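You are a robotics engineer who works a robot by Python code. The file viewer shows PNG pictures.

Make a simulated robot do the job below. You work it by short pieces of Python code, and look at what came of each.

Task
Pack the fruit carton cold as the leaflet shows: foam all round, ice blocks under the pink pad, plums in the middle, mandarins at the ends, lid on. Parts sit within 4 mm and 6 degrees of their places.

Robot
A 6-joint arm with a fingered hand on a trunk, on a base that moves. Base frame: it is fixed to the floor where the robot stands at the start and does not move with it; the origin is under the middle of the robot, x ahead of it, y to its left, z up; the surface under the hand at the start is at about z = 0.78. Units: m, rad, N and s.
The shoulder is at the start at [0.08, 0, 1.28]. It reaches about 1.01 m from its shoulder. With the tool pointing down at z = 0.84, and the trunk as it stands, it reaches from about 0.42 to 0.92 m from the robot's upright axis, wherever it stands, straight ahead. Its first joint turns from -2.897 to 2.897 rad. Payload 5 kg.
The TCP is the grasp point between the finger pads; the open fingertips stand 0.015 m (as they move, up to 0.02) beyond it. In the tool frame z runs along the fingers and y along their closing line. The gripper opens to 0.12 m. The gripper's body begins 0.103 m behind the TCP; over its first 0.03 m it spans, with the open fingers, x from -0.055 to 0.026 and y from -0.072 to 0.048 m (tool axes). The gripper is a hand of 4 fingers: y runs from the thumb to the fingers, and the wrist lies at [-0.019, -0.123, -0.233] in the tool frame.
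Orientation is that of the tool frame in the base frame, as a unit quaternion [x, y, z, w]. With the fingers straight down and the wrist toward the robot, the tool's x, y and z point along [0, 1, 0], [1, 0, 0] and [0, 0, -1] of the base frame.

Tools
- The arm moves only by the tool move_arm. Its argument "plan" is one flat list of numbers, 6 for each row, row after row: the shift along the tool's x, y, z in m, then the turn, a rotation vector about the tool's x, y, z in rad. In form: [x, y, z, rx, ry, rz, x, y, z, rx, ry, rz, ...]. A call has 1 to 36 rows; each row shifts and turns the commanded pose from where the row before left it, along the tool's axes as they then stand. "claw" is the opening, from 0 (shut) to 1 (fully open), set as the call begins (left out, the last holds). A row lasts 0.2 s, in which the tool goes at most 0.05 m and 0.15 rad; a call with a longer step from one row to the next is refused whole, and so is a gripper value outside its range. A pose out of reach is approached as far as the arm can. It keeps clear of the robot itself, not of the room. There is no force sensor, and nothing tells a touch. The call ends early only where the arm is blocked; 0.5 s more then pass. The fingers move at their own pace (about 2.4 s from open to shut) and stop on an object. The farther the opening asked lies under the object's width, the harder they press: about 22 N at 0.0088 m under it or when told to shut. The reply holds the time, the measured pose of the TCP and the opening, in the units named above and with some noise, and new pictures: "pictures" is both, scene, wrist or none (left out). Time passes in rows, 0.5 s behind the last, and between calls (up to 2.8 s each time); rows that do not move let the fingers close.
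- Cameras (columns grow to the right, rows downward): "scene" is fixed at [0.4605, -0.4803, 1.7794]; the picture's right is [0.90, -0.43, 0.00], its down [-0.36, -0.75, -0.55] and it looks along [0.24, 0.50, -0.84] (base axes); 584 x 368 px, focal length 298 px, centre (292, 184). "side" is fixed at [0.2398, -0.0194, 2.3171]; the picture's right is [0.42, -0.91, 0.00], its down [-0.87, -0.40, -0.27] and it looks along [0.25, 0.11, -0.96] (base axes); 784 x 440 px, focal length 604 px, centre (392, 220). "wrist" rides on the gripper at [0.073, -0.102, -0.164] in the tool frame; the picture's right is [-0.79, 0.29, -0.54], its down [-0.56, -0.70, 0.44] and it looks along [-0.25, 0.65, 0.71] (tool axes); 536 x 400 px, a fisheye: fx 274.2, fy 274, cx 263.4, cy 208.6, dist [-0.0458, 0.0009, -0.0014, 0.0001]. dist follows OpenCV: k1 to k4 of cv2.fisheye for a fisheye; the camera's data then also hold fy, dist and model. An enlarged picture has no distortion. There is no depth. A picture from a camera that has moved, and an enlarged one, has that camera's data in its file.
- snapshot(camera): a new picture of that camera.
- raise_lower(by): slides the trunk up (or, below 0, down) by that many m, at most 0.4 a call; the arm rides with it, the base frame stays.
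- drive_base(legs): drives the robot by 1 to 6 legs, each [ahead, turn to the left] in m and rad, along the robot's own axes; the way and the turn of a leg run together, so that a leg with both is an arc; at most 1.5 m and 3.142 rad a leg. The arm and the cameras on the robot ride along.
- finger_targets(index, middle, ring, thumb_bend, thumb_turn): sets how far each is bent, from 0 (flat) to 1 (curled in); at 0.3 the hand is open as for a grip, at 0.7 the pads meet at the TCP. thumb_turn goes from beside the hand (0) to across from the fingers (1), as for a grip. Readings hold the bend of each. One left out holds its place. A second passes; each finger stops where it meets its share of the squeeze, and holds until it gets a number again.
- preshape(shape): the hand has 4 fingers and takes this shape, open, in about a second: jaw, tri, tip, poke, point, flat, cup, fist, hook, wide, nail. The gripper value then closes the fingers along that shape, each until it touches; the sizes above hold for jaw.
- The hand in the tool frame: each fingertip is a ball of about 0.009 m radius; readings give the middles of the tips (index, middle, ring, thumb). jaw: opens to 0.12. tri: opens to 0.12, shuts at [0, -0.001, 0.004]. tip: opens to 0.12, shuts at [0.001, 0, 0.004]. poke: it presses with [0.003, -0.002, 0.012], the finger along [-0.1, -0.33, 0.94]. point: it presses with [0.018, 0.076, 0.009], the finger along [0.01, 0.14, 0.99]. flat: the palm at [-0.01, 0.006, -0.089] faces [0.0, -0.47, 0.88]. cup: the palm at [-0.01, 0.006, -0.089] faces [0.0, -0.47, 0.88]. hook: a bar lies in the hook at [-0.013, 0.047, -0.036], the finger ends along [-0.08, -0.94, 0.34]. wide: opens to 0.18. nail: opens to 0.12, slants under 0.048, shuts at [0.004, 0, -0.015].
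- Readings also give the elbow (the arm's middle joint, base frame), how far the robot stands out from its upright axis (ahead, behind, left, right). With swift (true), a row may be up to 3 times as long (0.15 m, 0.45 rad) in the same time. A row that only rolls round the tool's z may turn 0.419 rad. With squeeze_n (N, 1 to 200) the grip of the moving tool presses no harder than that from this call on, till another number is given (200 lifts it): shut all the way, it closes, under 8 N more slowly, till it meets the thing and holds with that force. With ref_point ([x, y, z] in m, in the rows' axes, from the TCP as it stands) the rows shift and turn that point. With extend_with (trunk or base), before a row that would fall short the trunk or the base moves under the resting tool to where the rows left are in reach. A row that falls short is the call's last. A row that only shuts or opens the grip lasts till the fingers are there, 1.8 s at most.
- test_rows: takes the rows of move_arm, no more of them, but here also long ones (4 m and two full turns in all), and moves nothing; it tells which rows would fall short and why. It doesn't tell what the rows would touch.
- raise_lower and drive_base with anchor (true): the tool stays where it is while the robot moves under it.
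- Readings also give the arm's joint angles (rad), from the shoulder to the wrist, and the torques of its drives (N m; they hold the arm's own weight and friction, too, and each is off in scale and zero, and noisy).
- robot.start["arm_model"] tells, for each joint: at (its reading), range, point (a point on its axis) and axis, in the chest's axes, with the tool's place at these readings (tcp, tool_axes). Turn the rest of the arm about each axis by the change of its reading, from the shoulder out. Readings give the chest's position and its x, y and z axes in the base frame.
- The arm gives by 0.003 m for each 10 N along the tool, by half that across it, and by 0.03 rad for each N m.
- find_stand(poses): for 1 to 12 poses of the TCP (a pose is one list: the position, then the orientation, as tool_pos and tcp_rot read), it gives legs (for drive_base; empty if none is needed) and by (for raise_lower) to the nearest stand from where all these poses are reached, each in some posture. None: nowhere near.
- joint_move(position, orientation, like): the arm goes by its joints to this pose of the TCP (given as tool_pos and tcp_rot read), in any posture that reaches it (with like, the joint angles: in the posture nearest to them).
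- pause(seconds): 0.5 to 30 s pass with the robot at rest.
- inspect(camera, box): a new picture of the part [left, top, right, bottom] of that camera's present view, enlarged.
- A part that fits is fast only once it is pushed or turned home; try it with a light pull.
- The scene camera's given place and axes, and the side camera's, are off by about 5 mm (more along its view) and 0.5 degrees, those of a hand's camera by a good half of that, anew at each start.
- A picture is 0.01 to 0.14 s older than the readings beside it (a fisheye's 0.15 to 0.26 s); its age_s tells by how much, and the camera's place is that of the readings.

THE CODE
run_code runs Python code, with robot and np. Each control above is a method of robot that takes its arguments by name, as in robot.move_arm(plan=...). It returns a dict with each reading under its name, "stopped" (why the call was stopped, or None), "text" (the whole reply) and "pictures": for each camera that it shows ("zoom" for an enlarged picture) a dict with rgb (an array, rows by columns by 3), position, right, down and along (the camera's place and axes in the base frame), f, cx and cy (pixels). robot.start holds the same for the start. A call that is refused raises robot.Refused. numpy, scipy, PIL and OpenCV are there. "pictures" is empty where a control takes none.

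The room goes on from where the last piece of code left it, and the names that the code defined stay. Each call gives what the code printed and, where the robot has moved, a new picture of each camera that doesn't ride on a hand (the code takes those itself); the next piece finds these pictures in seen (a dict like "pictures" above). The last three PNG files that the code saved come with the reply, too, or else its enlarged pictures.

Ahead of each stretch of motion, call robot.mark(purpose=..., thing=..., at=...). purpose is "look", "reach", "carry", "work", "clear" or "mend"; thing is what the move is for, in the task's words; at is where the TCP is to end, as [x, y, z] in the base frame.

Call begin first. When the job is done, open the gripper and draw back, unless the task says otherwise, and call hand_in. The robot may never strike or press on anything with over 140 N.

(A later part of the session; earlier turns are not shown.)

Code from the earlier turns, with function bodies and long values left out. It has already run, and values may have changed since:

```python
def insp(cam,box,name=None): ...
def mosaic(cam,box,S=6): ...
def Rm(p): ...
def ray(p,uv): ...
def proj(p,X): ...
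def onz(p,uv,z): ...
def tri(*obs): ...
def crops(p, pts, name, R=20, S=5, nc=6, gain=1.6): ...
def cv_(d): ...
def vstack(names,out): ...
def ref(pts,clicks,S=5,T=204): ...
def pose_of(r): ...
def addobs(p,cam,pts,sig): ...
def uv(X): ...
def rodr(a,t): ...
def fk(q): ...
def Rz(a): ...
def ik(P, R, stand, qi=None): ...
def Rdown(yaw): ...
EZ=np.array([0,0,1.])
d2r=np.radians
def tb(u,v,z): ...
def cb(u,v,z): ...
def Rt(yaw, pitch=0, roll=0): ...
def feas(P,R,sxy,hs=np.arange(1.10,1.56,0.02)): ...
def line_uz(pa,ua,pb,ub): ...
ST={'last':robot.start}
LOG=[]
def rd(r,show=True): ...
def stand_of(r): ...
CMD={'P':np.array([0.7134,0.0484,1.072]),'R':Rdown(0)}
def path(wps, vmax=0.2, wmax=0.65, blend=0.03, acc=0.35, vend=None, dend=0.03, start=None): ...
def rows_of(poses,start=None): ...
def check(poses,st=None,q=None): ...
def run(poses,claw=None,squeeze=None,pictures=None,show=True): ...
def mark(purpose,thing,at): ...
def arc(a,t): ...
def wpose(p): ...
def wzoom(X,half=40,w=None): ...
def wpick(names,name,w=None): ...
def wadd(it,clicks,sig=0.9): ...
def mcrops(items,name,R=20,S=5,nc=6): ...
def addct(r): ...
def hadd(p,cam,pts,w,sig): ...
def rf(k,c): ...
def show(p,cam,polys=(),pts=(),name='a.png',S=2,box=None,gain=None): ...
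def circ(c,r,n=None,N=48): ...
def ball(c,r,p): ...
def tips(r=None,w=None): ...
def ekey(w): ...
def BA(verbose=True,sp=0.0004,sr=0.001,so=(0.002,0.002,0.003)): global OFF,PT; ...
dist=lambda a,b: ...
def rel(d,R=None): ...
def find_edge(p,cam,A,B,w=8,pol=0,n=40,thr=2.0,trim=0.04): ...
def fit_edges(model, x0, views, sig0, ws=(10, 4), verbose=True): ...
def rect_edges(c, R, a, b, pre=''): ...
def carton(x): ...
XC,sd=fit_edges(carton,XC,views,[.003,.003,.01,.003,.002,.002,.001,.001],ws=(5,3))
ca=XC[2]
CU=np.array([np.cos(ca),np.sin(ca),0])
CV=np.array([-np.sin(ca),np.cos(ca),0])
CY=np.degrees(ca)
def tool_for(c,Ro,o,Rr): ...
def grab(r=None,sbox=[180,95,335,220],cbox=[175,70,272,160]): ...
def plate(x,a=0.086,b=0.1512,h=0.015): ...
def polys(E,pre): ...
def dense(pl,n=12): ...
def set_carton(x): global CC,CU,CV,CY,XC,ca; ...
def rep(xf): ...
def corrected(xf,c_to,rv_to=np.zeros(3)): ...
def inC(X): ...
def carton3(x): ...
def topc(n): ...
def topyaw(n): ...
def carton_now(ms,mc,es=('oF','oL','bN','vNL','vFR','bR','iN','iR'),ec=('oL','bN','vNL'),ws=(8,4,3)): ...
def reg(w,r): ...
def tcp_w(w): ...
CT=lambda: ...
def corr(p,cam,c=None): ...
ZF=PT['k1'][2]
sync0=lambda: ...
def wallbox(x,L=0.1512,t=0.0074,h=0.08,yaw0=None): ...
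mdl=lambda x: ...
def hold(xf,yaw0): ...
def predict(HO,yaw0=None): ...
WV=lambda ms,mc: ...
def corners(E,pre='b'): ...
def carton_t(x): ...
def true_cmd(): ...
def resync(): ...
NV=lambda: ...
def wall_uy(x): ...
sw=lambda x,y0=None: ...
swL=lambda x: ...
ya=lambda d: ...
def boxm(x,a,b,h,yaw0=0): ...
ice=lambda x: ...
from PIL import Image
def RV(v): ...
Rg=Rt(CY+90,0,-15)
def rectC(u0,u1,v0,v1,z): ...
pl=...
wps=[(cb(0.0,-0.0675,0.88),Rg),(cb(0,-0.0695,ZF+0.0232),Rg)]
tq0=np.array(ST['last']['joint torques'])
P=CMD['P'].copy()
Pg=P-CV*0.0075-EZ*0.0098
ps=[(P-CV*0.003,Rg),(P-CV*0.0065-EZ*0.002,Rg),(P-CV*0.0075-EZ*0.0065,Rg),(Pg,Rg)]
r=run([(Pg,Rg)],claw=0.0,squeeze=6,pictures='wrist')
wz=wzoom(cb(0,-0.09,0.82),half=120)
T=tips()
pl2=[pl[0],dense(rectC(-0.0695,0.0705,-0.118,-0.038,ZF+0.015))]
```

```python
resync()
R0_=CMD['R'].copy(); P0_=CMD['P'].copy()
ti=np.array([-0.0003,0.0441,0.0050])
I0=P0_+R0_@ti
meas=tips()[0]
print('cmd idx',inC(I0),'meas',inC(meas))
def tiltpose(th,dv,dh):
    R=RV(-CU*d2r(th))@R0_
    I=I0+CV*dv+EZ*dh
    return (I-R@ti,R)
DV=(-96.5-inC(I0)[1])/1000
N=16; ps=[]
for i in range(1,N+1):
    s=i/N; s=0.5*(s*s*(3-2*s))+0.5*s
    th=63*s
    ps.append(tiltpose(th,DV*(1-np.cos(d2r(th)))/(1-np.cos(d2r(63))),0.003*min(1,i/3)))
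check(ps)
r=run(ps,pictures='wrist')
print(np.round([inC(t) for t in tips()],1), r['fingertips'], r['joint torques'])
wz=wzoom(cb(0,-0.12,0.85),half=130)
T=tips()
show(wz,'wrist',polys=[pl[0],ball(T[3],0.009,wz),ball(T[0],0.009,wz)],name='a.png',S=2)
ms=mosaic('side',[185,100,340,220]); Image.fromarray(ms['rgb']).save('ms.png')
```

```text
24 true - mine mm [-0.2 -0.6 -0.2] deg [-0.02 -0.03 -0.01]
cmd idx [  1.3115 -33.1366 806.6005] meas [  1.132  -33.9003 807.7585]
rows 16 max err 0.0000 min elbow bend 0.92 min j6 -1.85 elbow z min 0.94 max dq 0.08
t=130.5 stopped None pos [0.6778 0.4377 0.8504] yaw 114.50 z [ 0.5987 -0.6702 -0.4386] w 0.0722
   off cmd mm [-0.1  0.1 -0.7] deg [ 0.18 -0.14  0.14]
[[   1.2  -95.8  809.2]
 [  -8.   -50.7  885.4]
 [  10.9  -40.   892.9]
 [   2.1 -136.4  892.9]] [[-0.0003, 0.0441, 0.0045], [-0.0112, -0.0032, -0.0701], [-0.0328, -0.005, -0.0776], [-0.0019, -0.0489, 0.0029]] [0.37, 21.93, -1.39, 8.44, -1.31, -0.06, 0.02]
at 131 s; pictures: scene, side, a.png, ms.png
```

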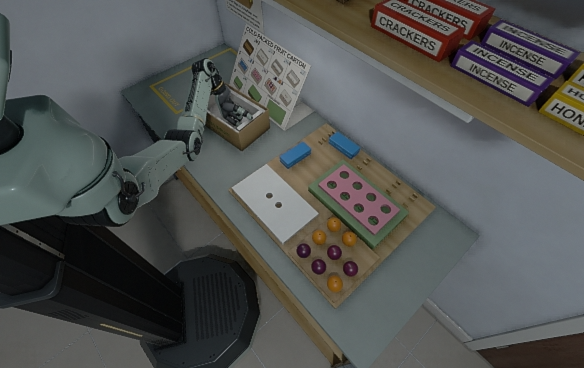

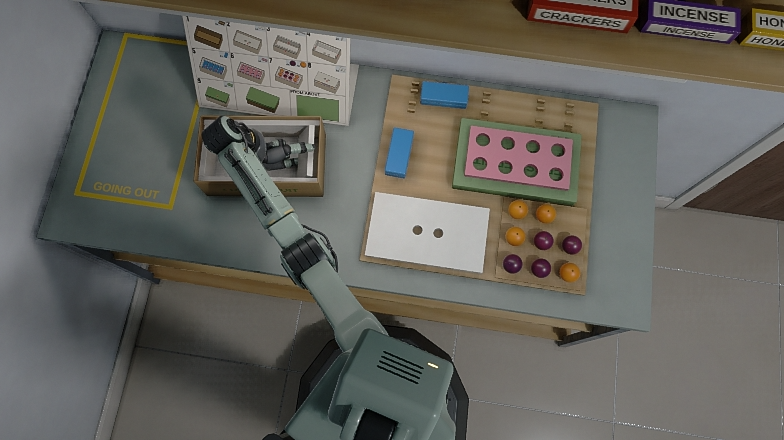

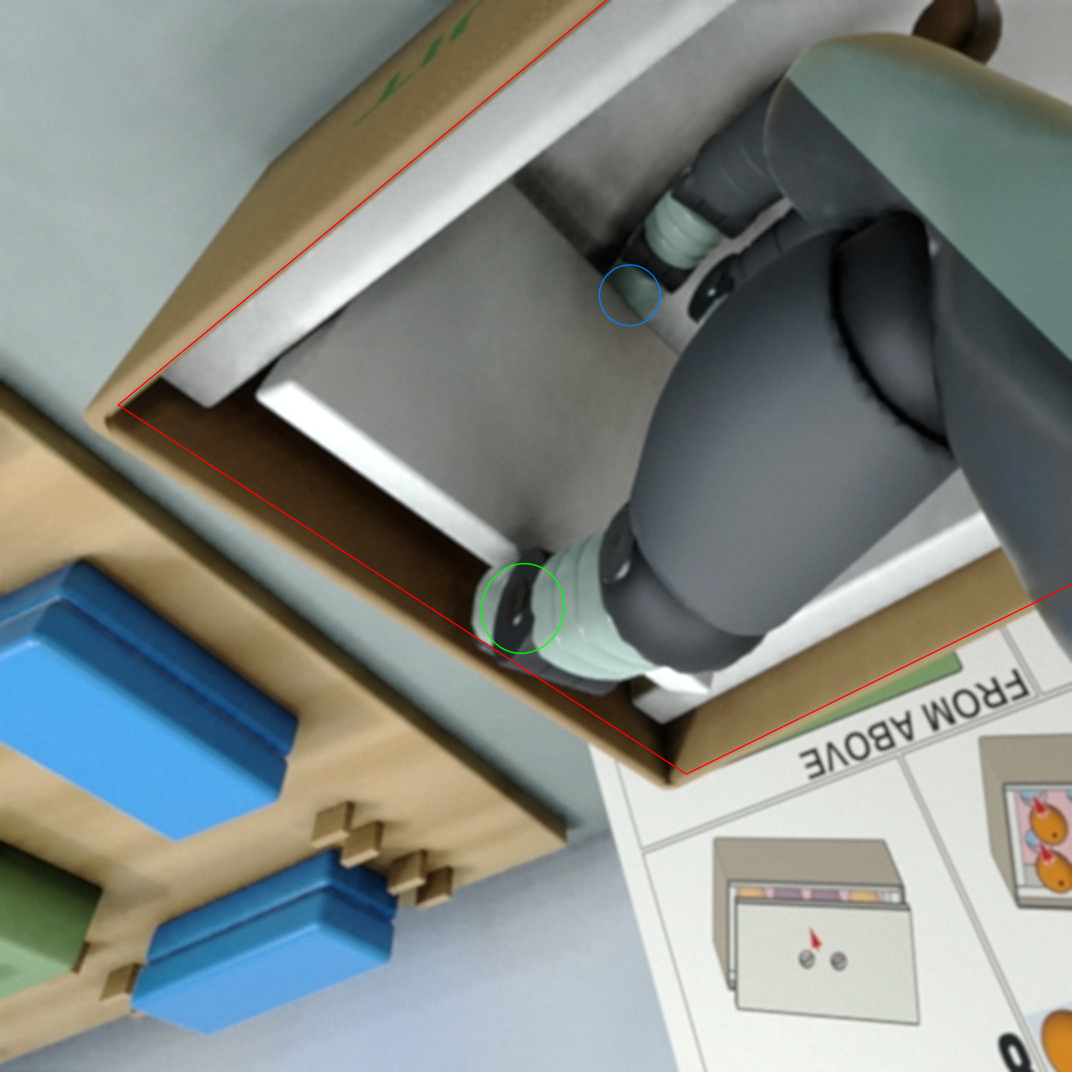

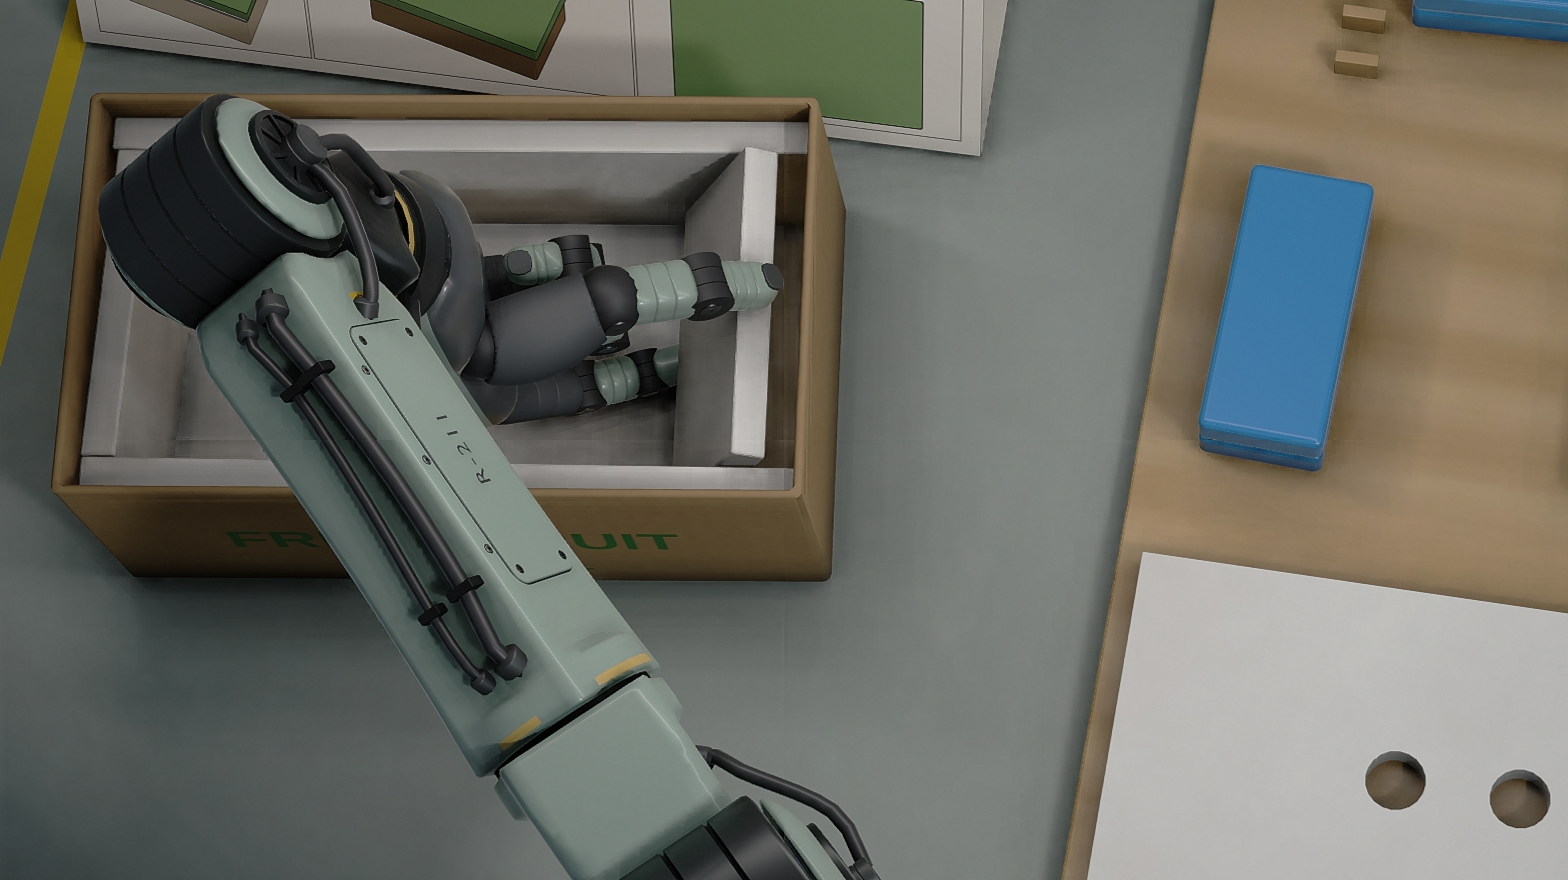

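```python
mc=mosaic('scene',[178,70,275,160])
XCold=XC.copy()
out=carton_now(ms,mc,es=('oF','oL','bN','vNL','vFR','bR','iN','iR'),ec=('oL','bN','vNL'))
print(XC,CY, XC-XCold)
for nm,px in dict(topFL=(745,149),topFR=(777,154),topNL=(731,454),topNR=(764,458),footF=(686,210),footN=(675,465)).items():
    print(nm,[np.round(inC(onz(corr(ms,'side') if False else ms,px,z)),1) for z in (0.818,0.880,0.887)])
print(np.round([inC(t) for t in tips()],1))
```

```text
si:oF(n36 0.4/0.5) si:oL(n40 2.4/0.1) si:bN(n28 0.5/0.3) si:vNL(n35 -0.1/0.2) si:vFR(n39 0.5/0.1) si:bR(n40 1.7/0.2) si:iN(n29 -0.6/0.3) si:iR(n39 0.5/0.4) sc:oL(n11 2.3/0.7) sc:bN(n33 0.4/0.2) sc:vNL(n17 -0.2/1.8)
carton moved mm [ 0.12 -3.73] deg -0.02
[0.6328 0.5363 0.4319 0.8911 0.0904 0.1552 0.0025 0.7769] 24.745986621984287 [ 0.0017 -0.0033 -0.0004  0.      0.      0.      0.      0.    ]
topFL [array([  99. , -116.5,  818. ]), array([  70.5, -125.7,  880. ]), array([  67.3, -126.7,  887. ])]
topFR [array([  96.6, -130.9,  818. ]), array([  68.2, -139.6,  880. ]), array([  65. , -140.5,  887. ])]
topNL [array([ -46.4, -115.8,  818. ]), array([ -68.8, -125.1,  880. ]), array([ -71.4, -126.1,  887. ])]
topNR [array([ -48.2, -130.3,  818. ]), array([ -70.6, -139. ,  880. ]), array([ -73.1, -140. ,  887. ])]
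footF [array([ 69.4, -91.2, 818. ]), array([  42.1, -101.5,  880. ]), array([  39. , -102.6,  887. ])]
footN [array([-51.5, -91.5, 818. ]), array([ -73.7, -101.7,  880. ]), array([ -76.3, -102.9,  887. ])]
[[   1.1  -92.1  809.2]
 [  -8.1  -47.   885.4]
 [  10.8  -36.3  892.9]
 [   2.1 -132.7  892.9]]
at 131 s; pictures: 482_zoom.png, 483_zoom.png
```

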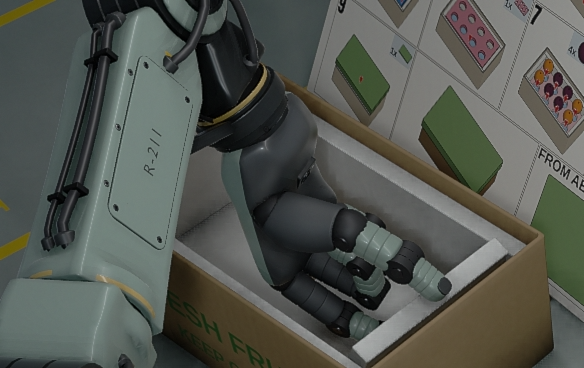

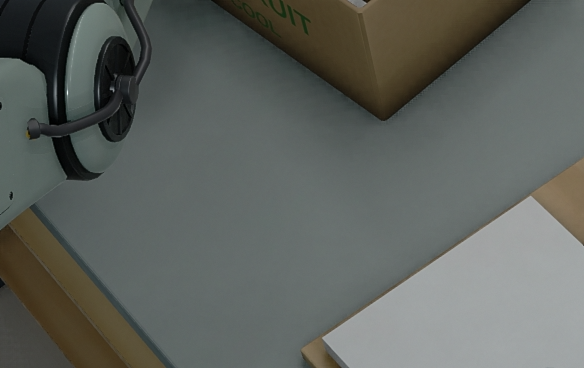

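```python
yL=ca+np.pi/2
resync()
P=CMD['P'].copy(); R=CMD['R'].copy()
r=run([(P-CV*0.003+EZ*0.0005,R),(P-CV*0.006+EZ*0.001,R),(P-CV*0.0075+EZ*0.001,R)])
print(r['bend'])
r=robot.finger_targets(thumb_bend=0.28); rd(r)
print(np.round([inC(t) for t in tips()],1), r['fingertips'], r['bend'], r['joint torques'])
ms=mosaic('side',[185,100,340,220]); Image.fromarray(ms['rgb']).crop((400,60,1000,600)).resize((1200,1080),Image.LANCZOS).save('ms.png')
wz=wzoom(cb(0,-0.12,0.85),half=130); Image.fromarray(wz['rgb']).resize((1072,1072),Image.LANCZOS).save('a.png')
```

```text
24 true - mine mm [-0.2 -0.2  0.2] deg [-0.    0.02  0.01]
t=131.5 stopped None pos [0.6818 0.4309 0.8518] yaw 114.71 z [ 0.5995 -0.6684 -0.4403] w 0.0722
   off cmd mm [ 1.   0.3 -0.5] deg [ 0.25 -0.08  0.25]
[0.46, 1.0, 1.0, 0.46, 1.0]
t=132.8 stopped None pos [0.6818 0.431  0.8518] yaw 114.63 z [ 0.5974 -0.671  -0.4393] w 0.0879
[[   1.9  -99.8  810.6]
 [  -7.1  -54.7  886.8]
 [  11.8  -44.1  894.3]
 [   6.  -145.2  902.1]] [[-0.0003, 0.0441, 0.0045], [-0.0112, -0.0032, -0.0701], [-0.0328, -0.005, -0.0776], [-0.0047, -0.058, 0.0044]] [0.46, 1.0, 1.0, 0.35, 1.0] [0.38, 21.98, -1.39, 8.15, -1.15, -0.09, 0.06]
at 133 s; pictures: scene, side, ms.png, a.png
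```

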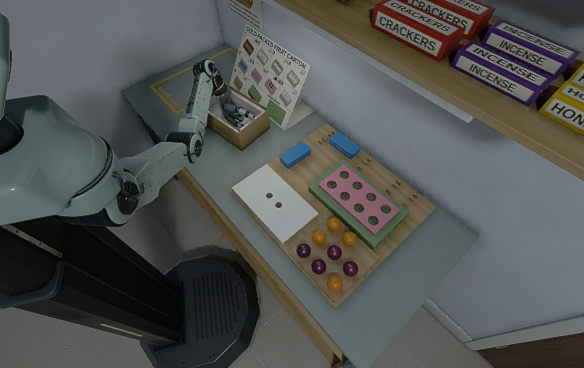

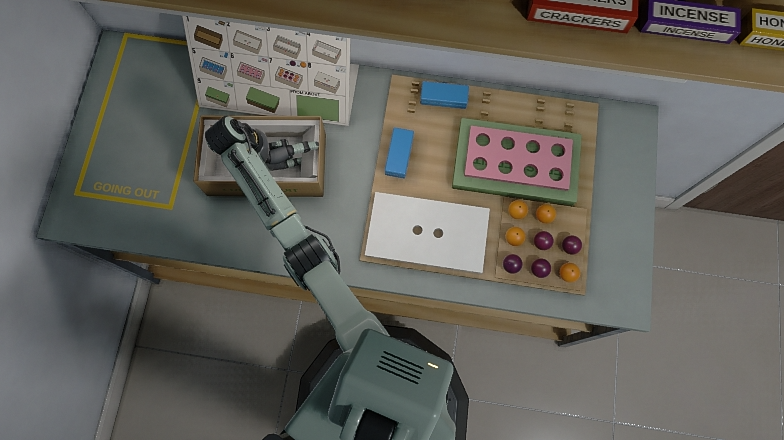

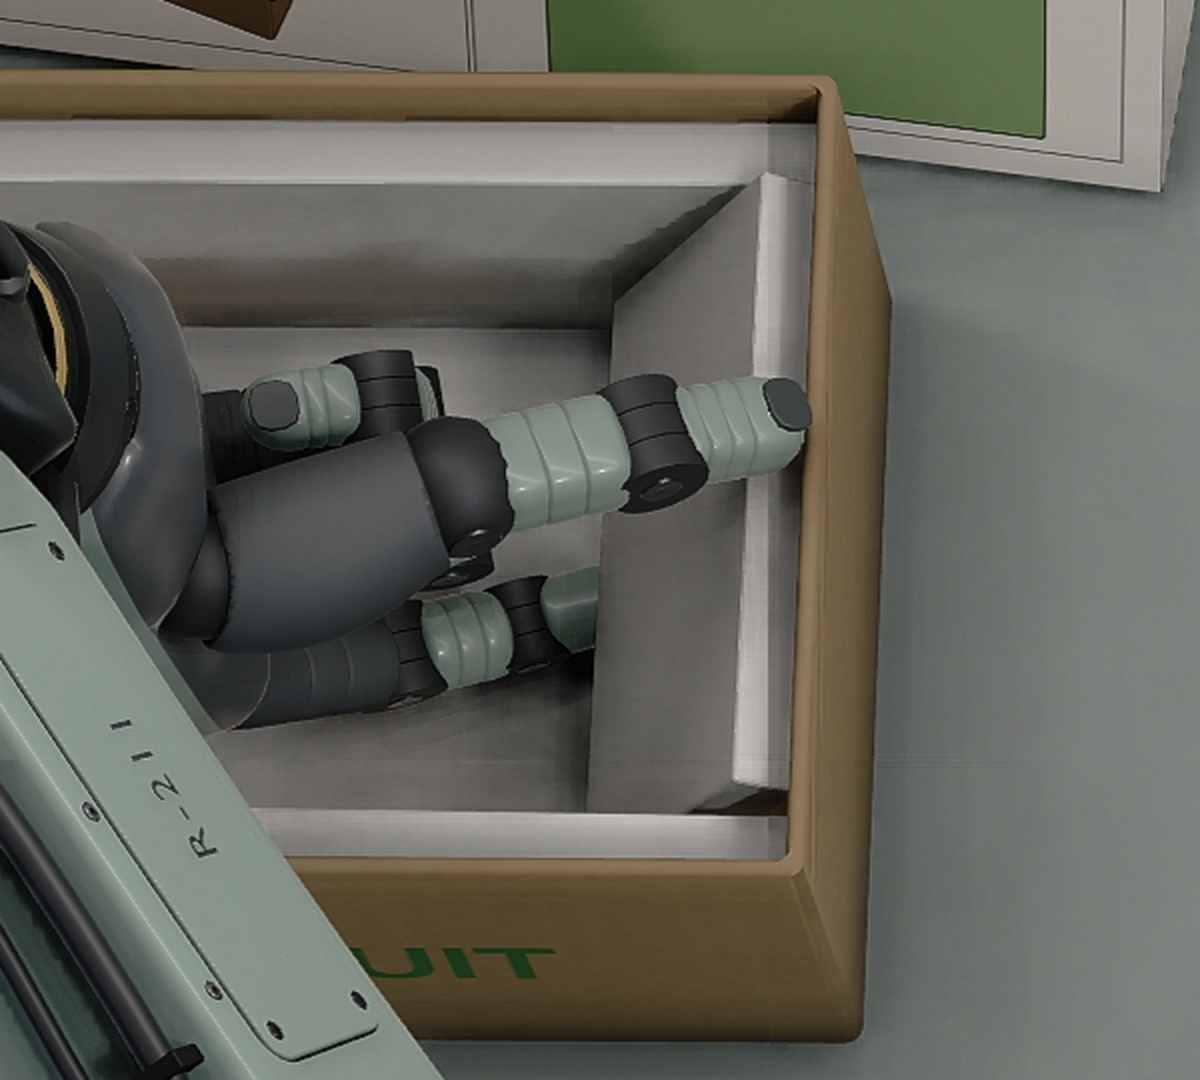

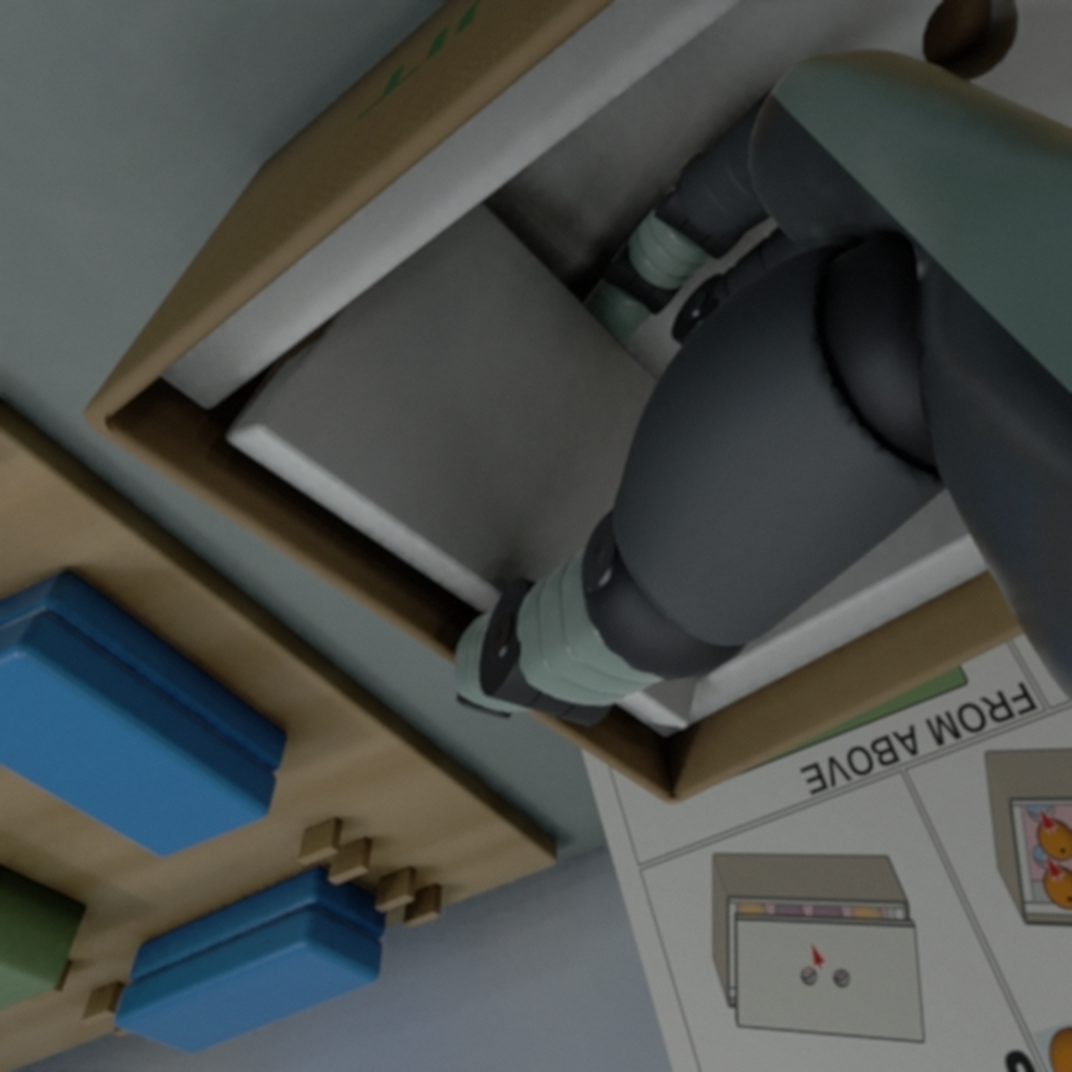

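```python
r=robot.finger_targets(middle=0.60); rd(r)
print(np.round([inC(t) for t in tips()],1), r['fingertips'], r['bend'], r['joint torques'])
ms=mosaic('side',[185,100,340,220]); Image.fromarray(ms['rgb']).crop((400,60,1000,600)).resize((1200,1080),Image.LANCZOS).save('ms.png')
wz=wzoom(cb(0,-0.12,0.85),half=130); Image.fromarray(wz['rgb']).resize((1072,1072),Image.LANCZOS).save('a.png')
```

```text
t=134.1 stopped None pos [0.6818 0.431  0.8518] yaw 114.71 z [ 0.5995 -0.6684 -0.4403] w 0.1008
[[   1.9  -99.8  810.6]
 [  -4.7  -60.3  883.7]
 [  11.5  -44.1  894.4]
 [   7.9 -148.3  916.5]] [[-0.0003, 0.0441, 0.0045], [-0.0121, -0.0029, -0.0633], [-0.0328, -0.005, -0.0776], [-0.0075, -0.0722, 0.0011]] [0.46, 0.97, 1.0, 0.34, 1.0] [0.31, 21.53, -1.22, 8.29, -1.09, -0.15, 0.05]
at 134 s; pictures: scene, side, ms.png, a.png
```

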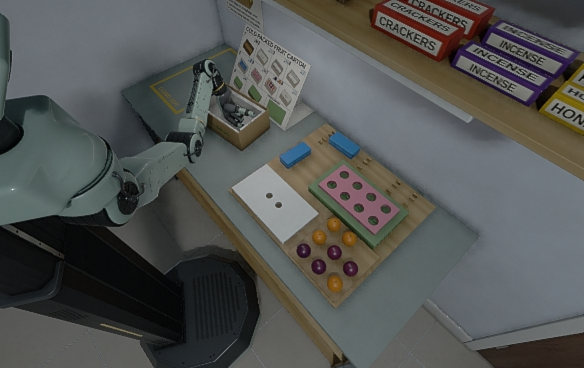

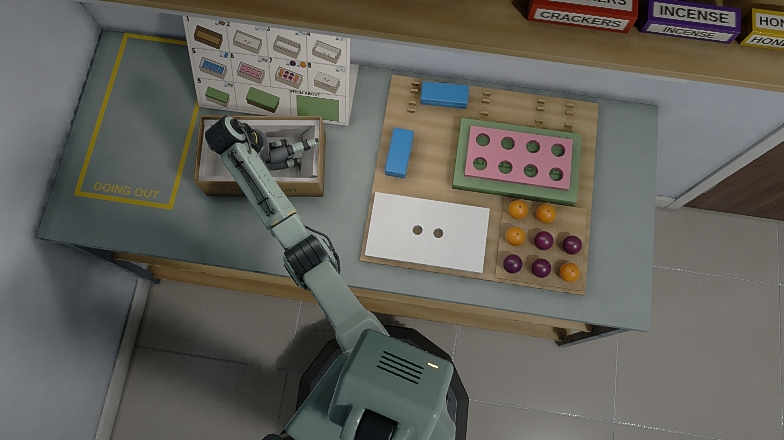

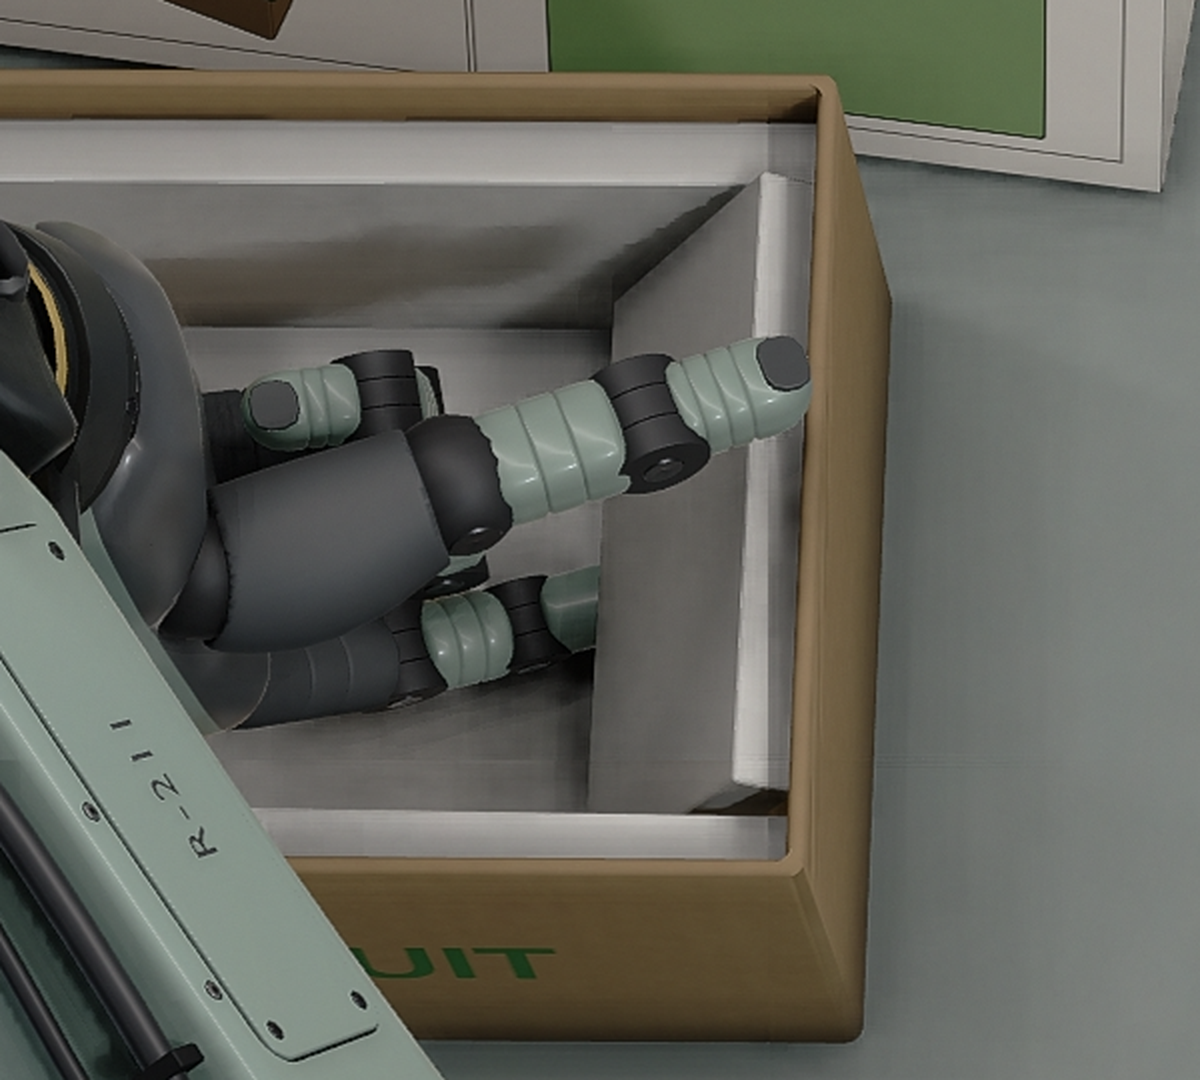

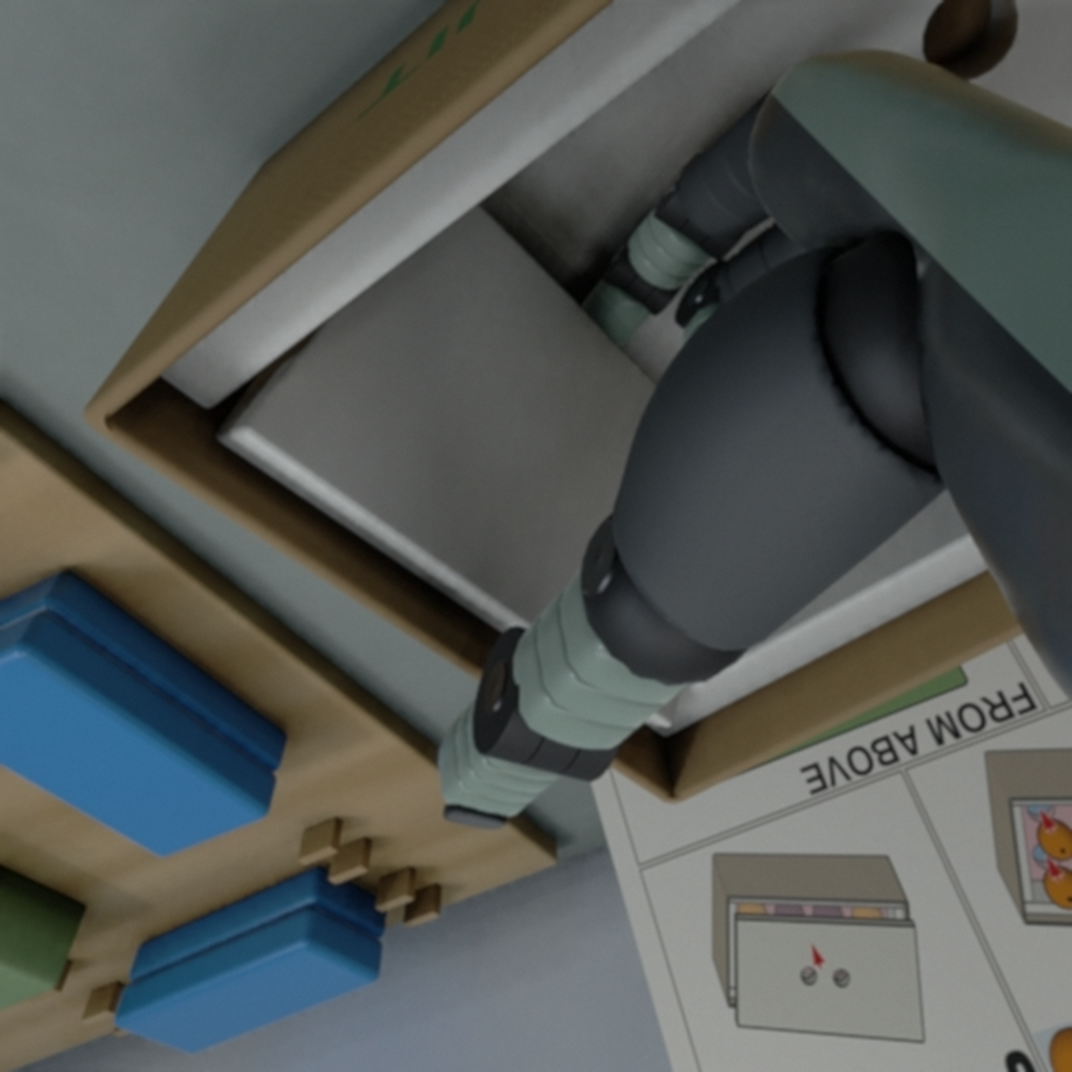

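```python
r=robot.pause(seconds=1.0); rd(r)
print(np.round([inC(t) for t in tips()],1), r['fingertips'], r['bend'], r['joint torques'])
ms=mosaic('side',[185,100,340,220]); Image.fromarray(ms['rgb']).crop((400,60,1000,600)).resize((1200,1080),Image.LANCZOS).save('ms.png')
wz=wzoom(cb(0,-0.12,0.85),half=130); Image.fromarray(wz['rgb']).resize((1072,1072),Image.LANCZOS).save('a.png')
```

```text
t=135.1 stopped None pos [0.6817 0.431  0.8518] yaw 114.71 z [ 0.5995 -0.6684 -0.4403] w 0.1001
[[   1.8  -99.7  810.6]
 [  -2.3  -66.7  880.7]
 [  11.4  -44.1  894.4]
 [   7.8 -148.2  916.5]] [[-0.0003, 0.0441, 0.0045], [-0.0126, -0.0031, -0.0558], [-0.0328, -0.005, -0.0776], [-0.0075, -0.0722, 0.0011]] [0.46, 0.93, 1.0, 0.33, 1.0] [0.79, 22.05, -1.54, 8.09, -1.22, -0.1, 0.04]
at 135 s; pictures: scene, side, ms.png, a.png
```

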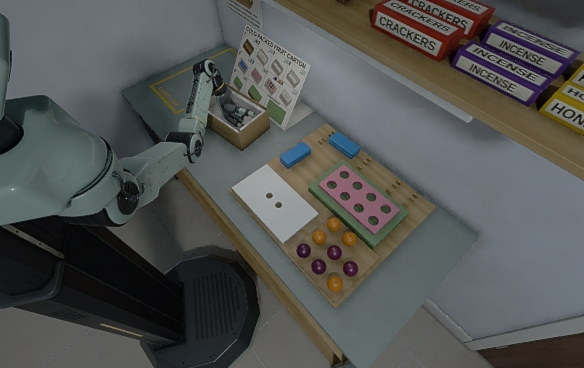

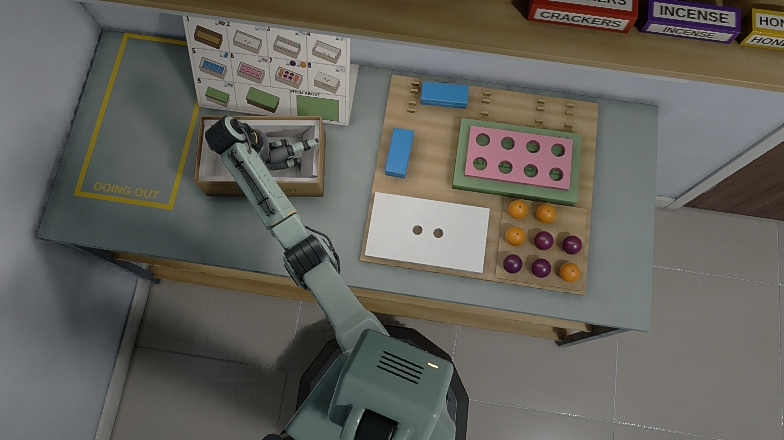

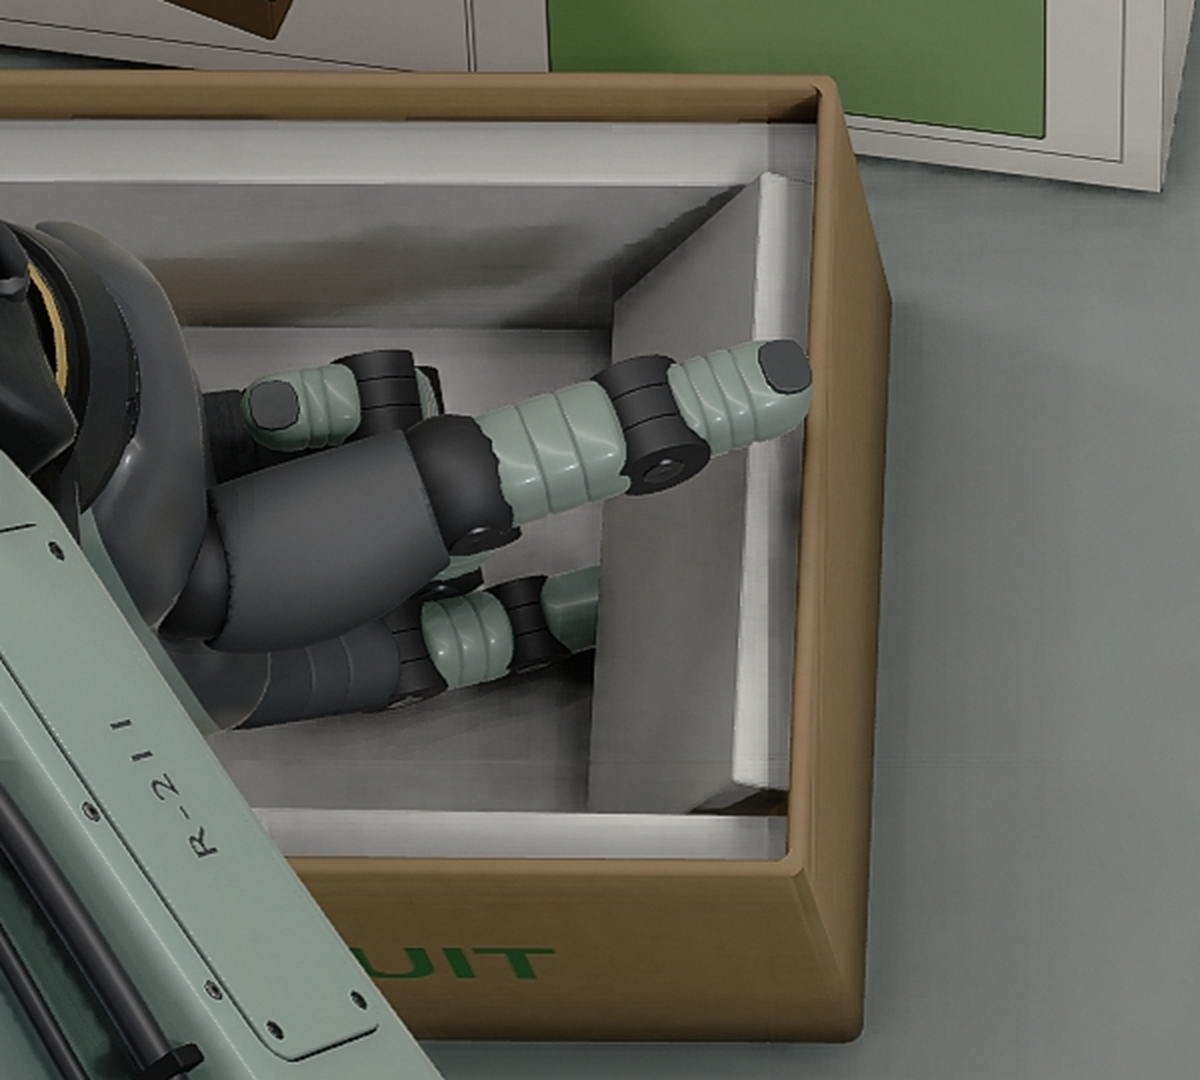

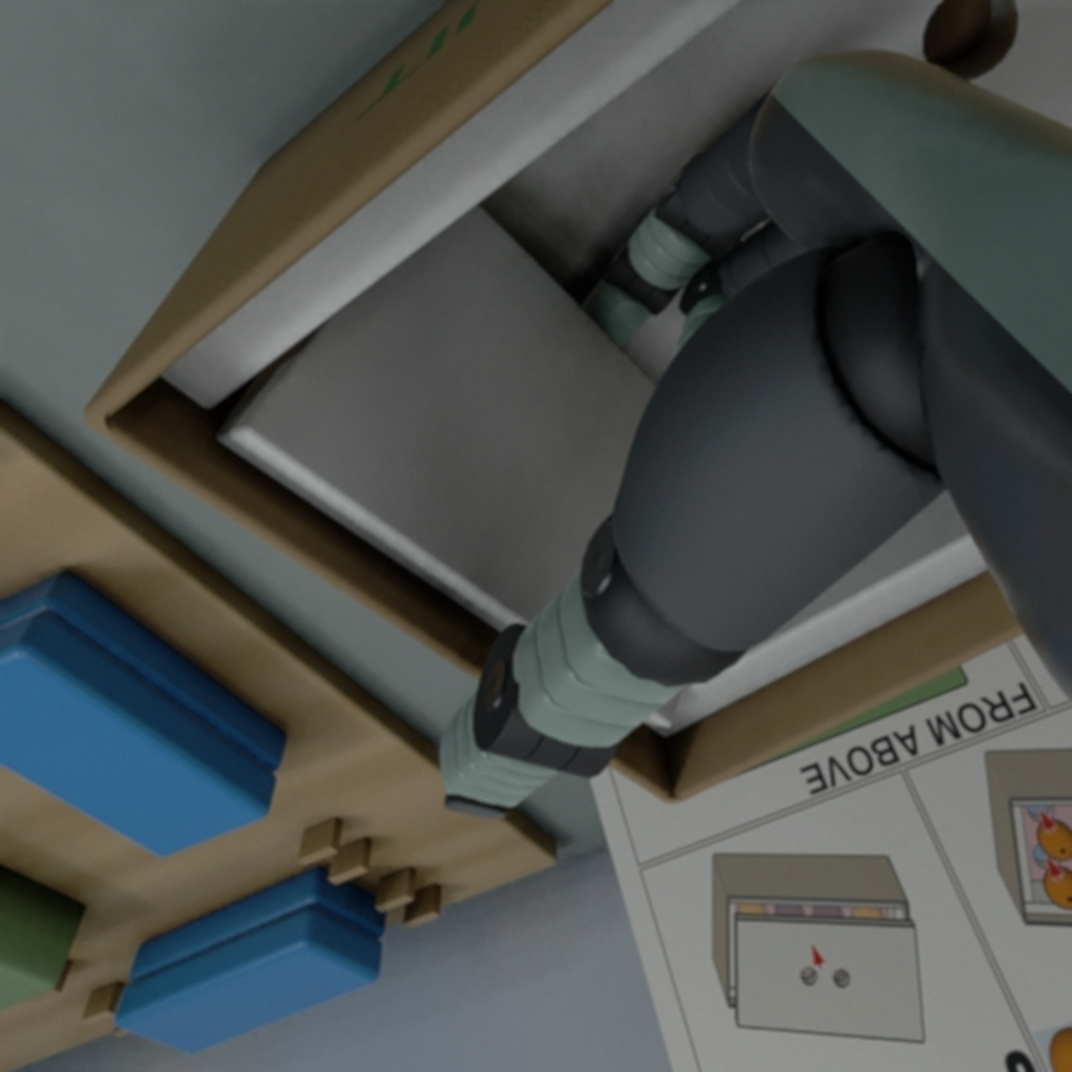

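```python
for i in range(4):
    r=robot.pause(seconds=2.0); ST['last']=r; LOG.append(r)
    print(r['clock'],np.round([inC(t) for t in tips()[:2]],1).tolist(), r['fingertips'][1], r['bend'])
    if r['fingertips'][1][2]>0.002: break
ms=mosaic('side',[185,100,340,220]); Image.fromarray(ms['rgb']).crop((400,60,1000,600)).resize((1200,1080),Image.LANCZOS).save('ms.png')
wz=wzoom(cb(0,-0.12,0.85),half=130); Image.fromarray(wz['rgb']).resize((1072,1072),Image.LANCZOS).save('a.png')
```

```text
137.1 [[1.1, -100.1, 810.0], [0.3, -75.3, 871.3]] [-0.0119, 0.0013, -0.0436] [0.46, 0.86, 1.0, 0.33, 1.0]
139.1 [[0.0, -100.7, 810.7], [4.5, -81.7, 862.2]] [-0.0132, 0.0064, -0.0331] [0.46, 0.81, 1.0, 0.33, 1.0]
141.1 [[1.1, -100.8, 811.0], [5.8, -85.5, 859.8]] [-0.0135, 0.0069, -0.0283] [0.46, 0.79, 1.0, 0.33, 1.0]
143.1 [[2.1, -99.7, 811.1], [6.9, -91.4, 855.3]] [-0.0126, 0.0082, -0.021] [0.46, 0.77, 1.0, 0.33, 1.0]
at 143 s; pictures: scene, side, ms.png, a.png
```

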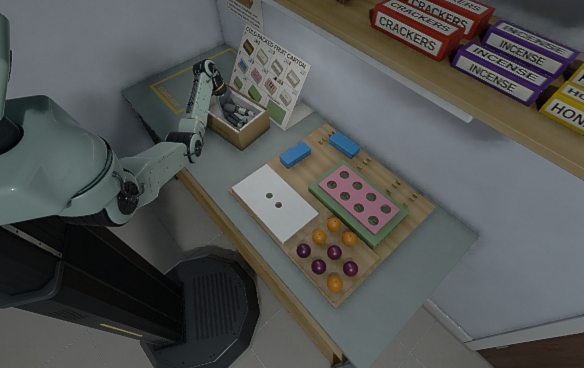

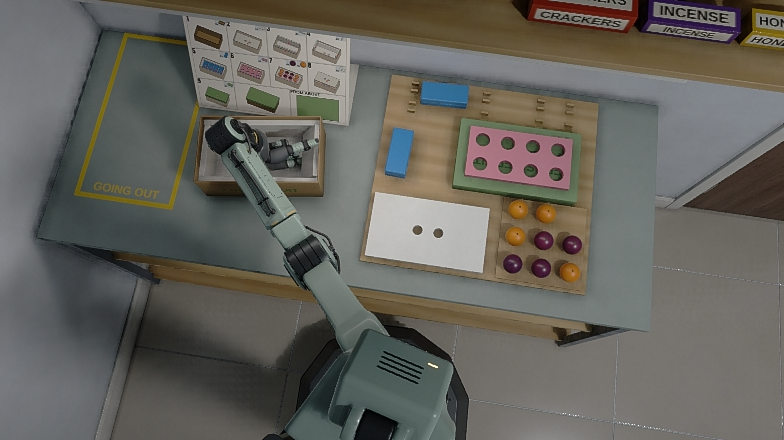

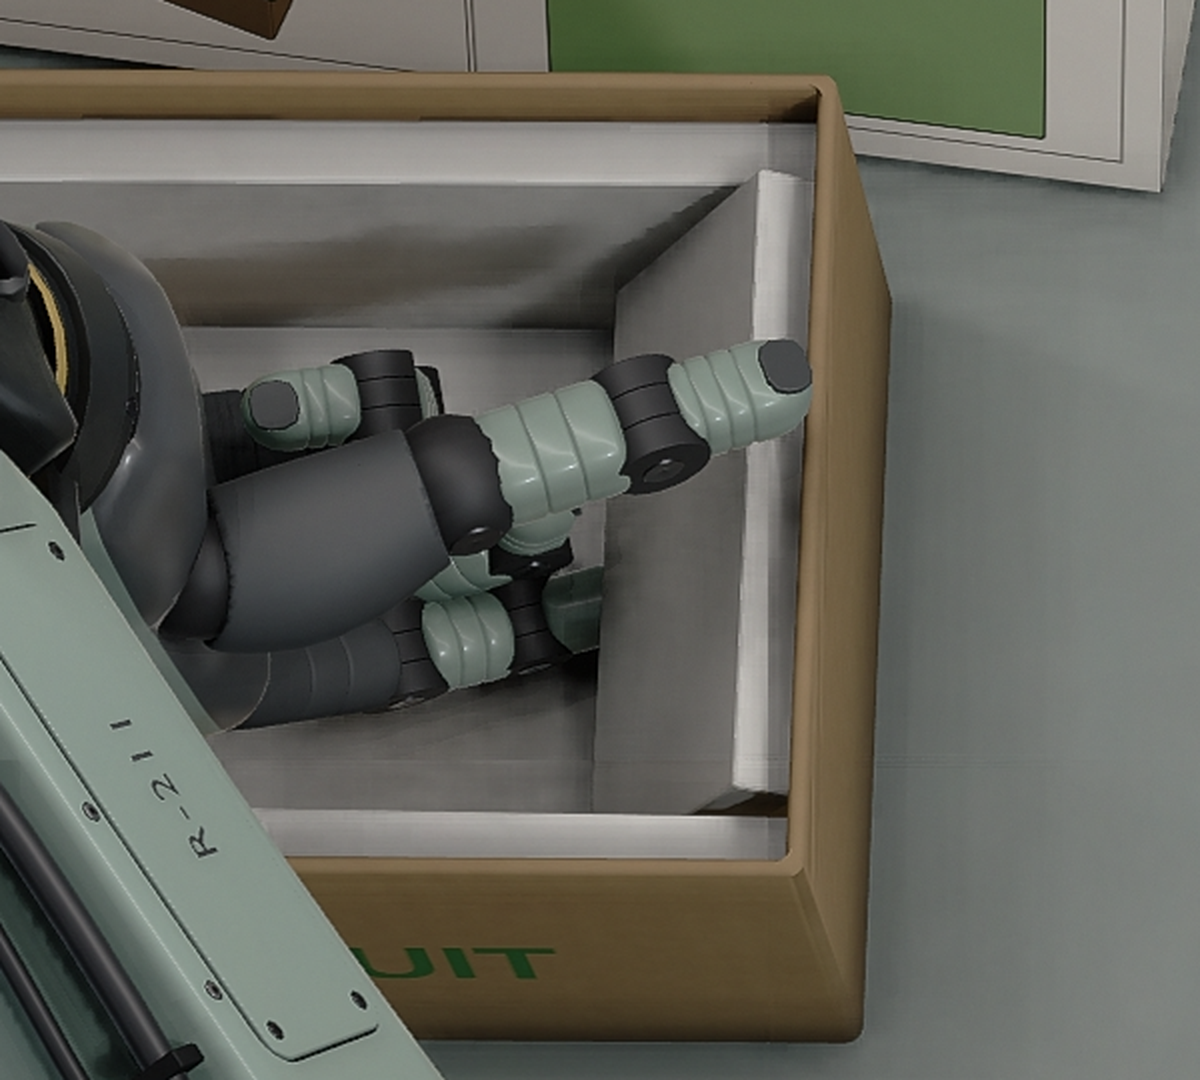

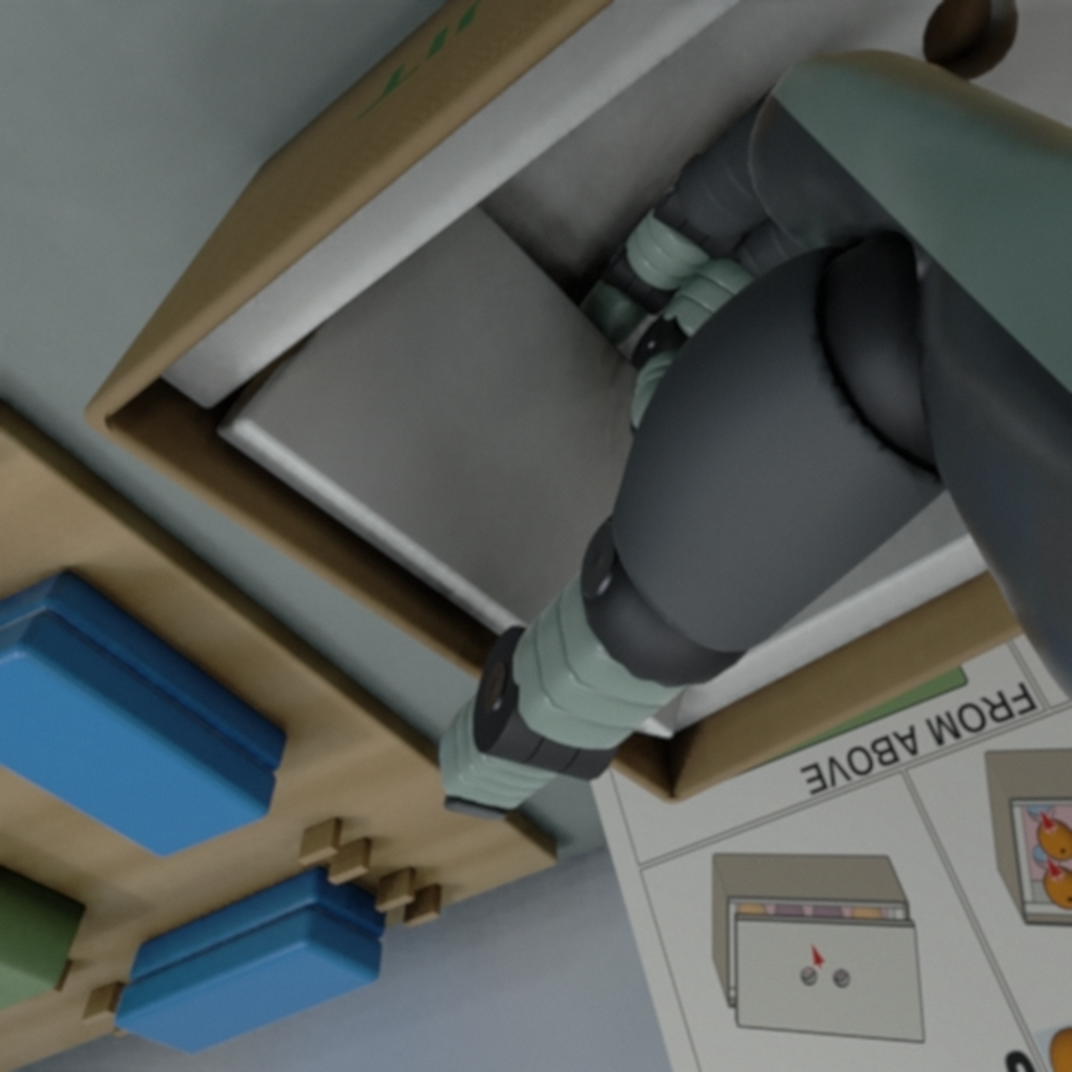

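```python
resync()
P=CMD['P'].copy(); R=CMD['R'].copy()
r=run([(P-CV*0.002*i,R) for i in range(1,6)],squeeze=10)
print(r['clock'],np.round([inC(t) for t in tips()],1).tolist(), r['fingertips'], r['bend'])
ms=mosaic('side',[185,100,340,220]); Image.fromarray(ms['rgb']).crop((400,60,1000,600)).resize((1200,1080),Image.LANCZOS).save('ms.png')
wz=wzoom(cb(0,-0.12,0.85),half=130); Image.fromarray(wz['rgb']).resize((1072,1072),Image.LANCZOS).save('a.png')
```

```text
24 true - mine mm [ 0.1  0.2 -0.3] deg [-0.    0.   -0.01]
t=144.6 stopped None pos [0.6838 0.4216 0.8523] yaw 114.71 z [ 0.5995 -0.6684 -0.4403] w 0.1
   off cmd mm [-1.4 -0.1  0.3] deg [ 0.25 -0.09  0.26]
144.6 [[0.1, -109.1, 811.6], [7.5, -106.8, 850.1], [9.4, -53.5, 894.9], [5.8, -157.7, 917.0]] [[-0.0007, 0.0437, 0.0043], [-0.013, 0.0105, -0.0127], [-0.0328, -0.005, -0.0776], [-0.0075, -0.0722, 0.0011]] [0.46, 0.74, 1.0, 0.33, 1.0]
at 145 s; pictures: scene, side, ms.png, a.png
```

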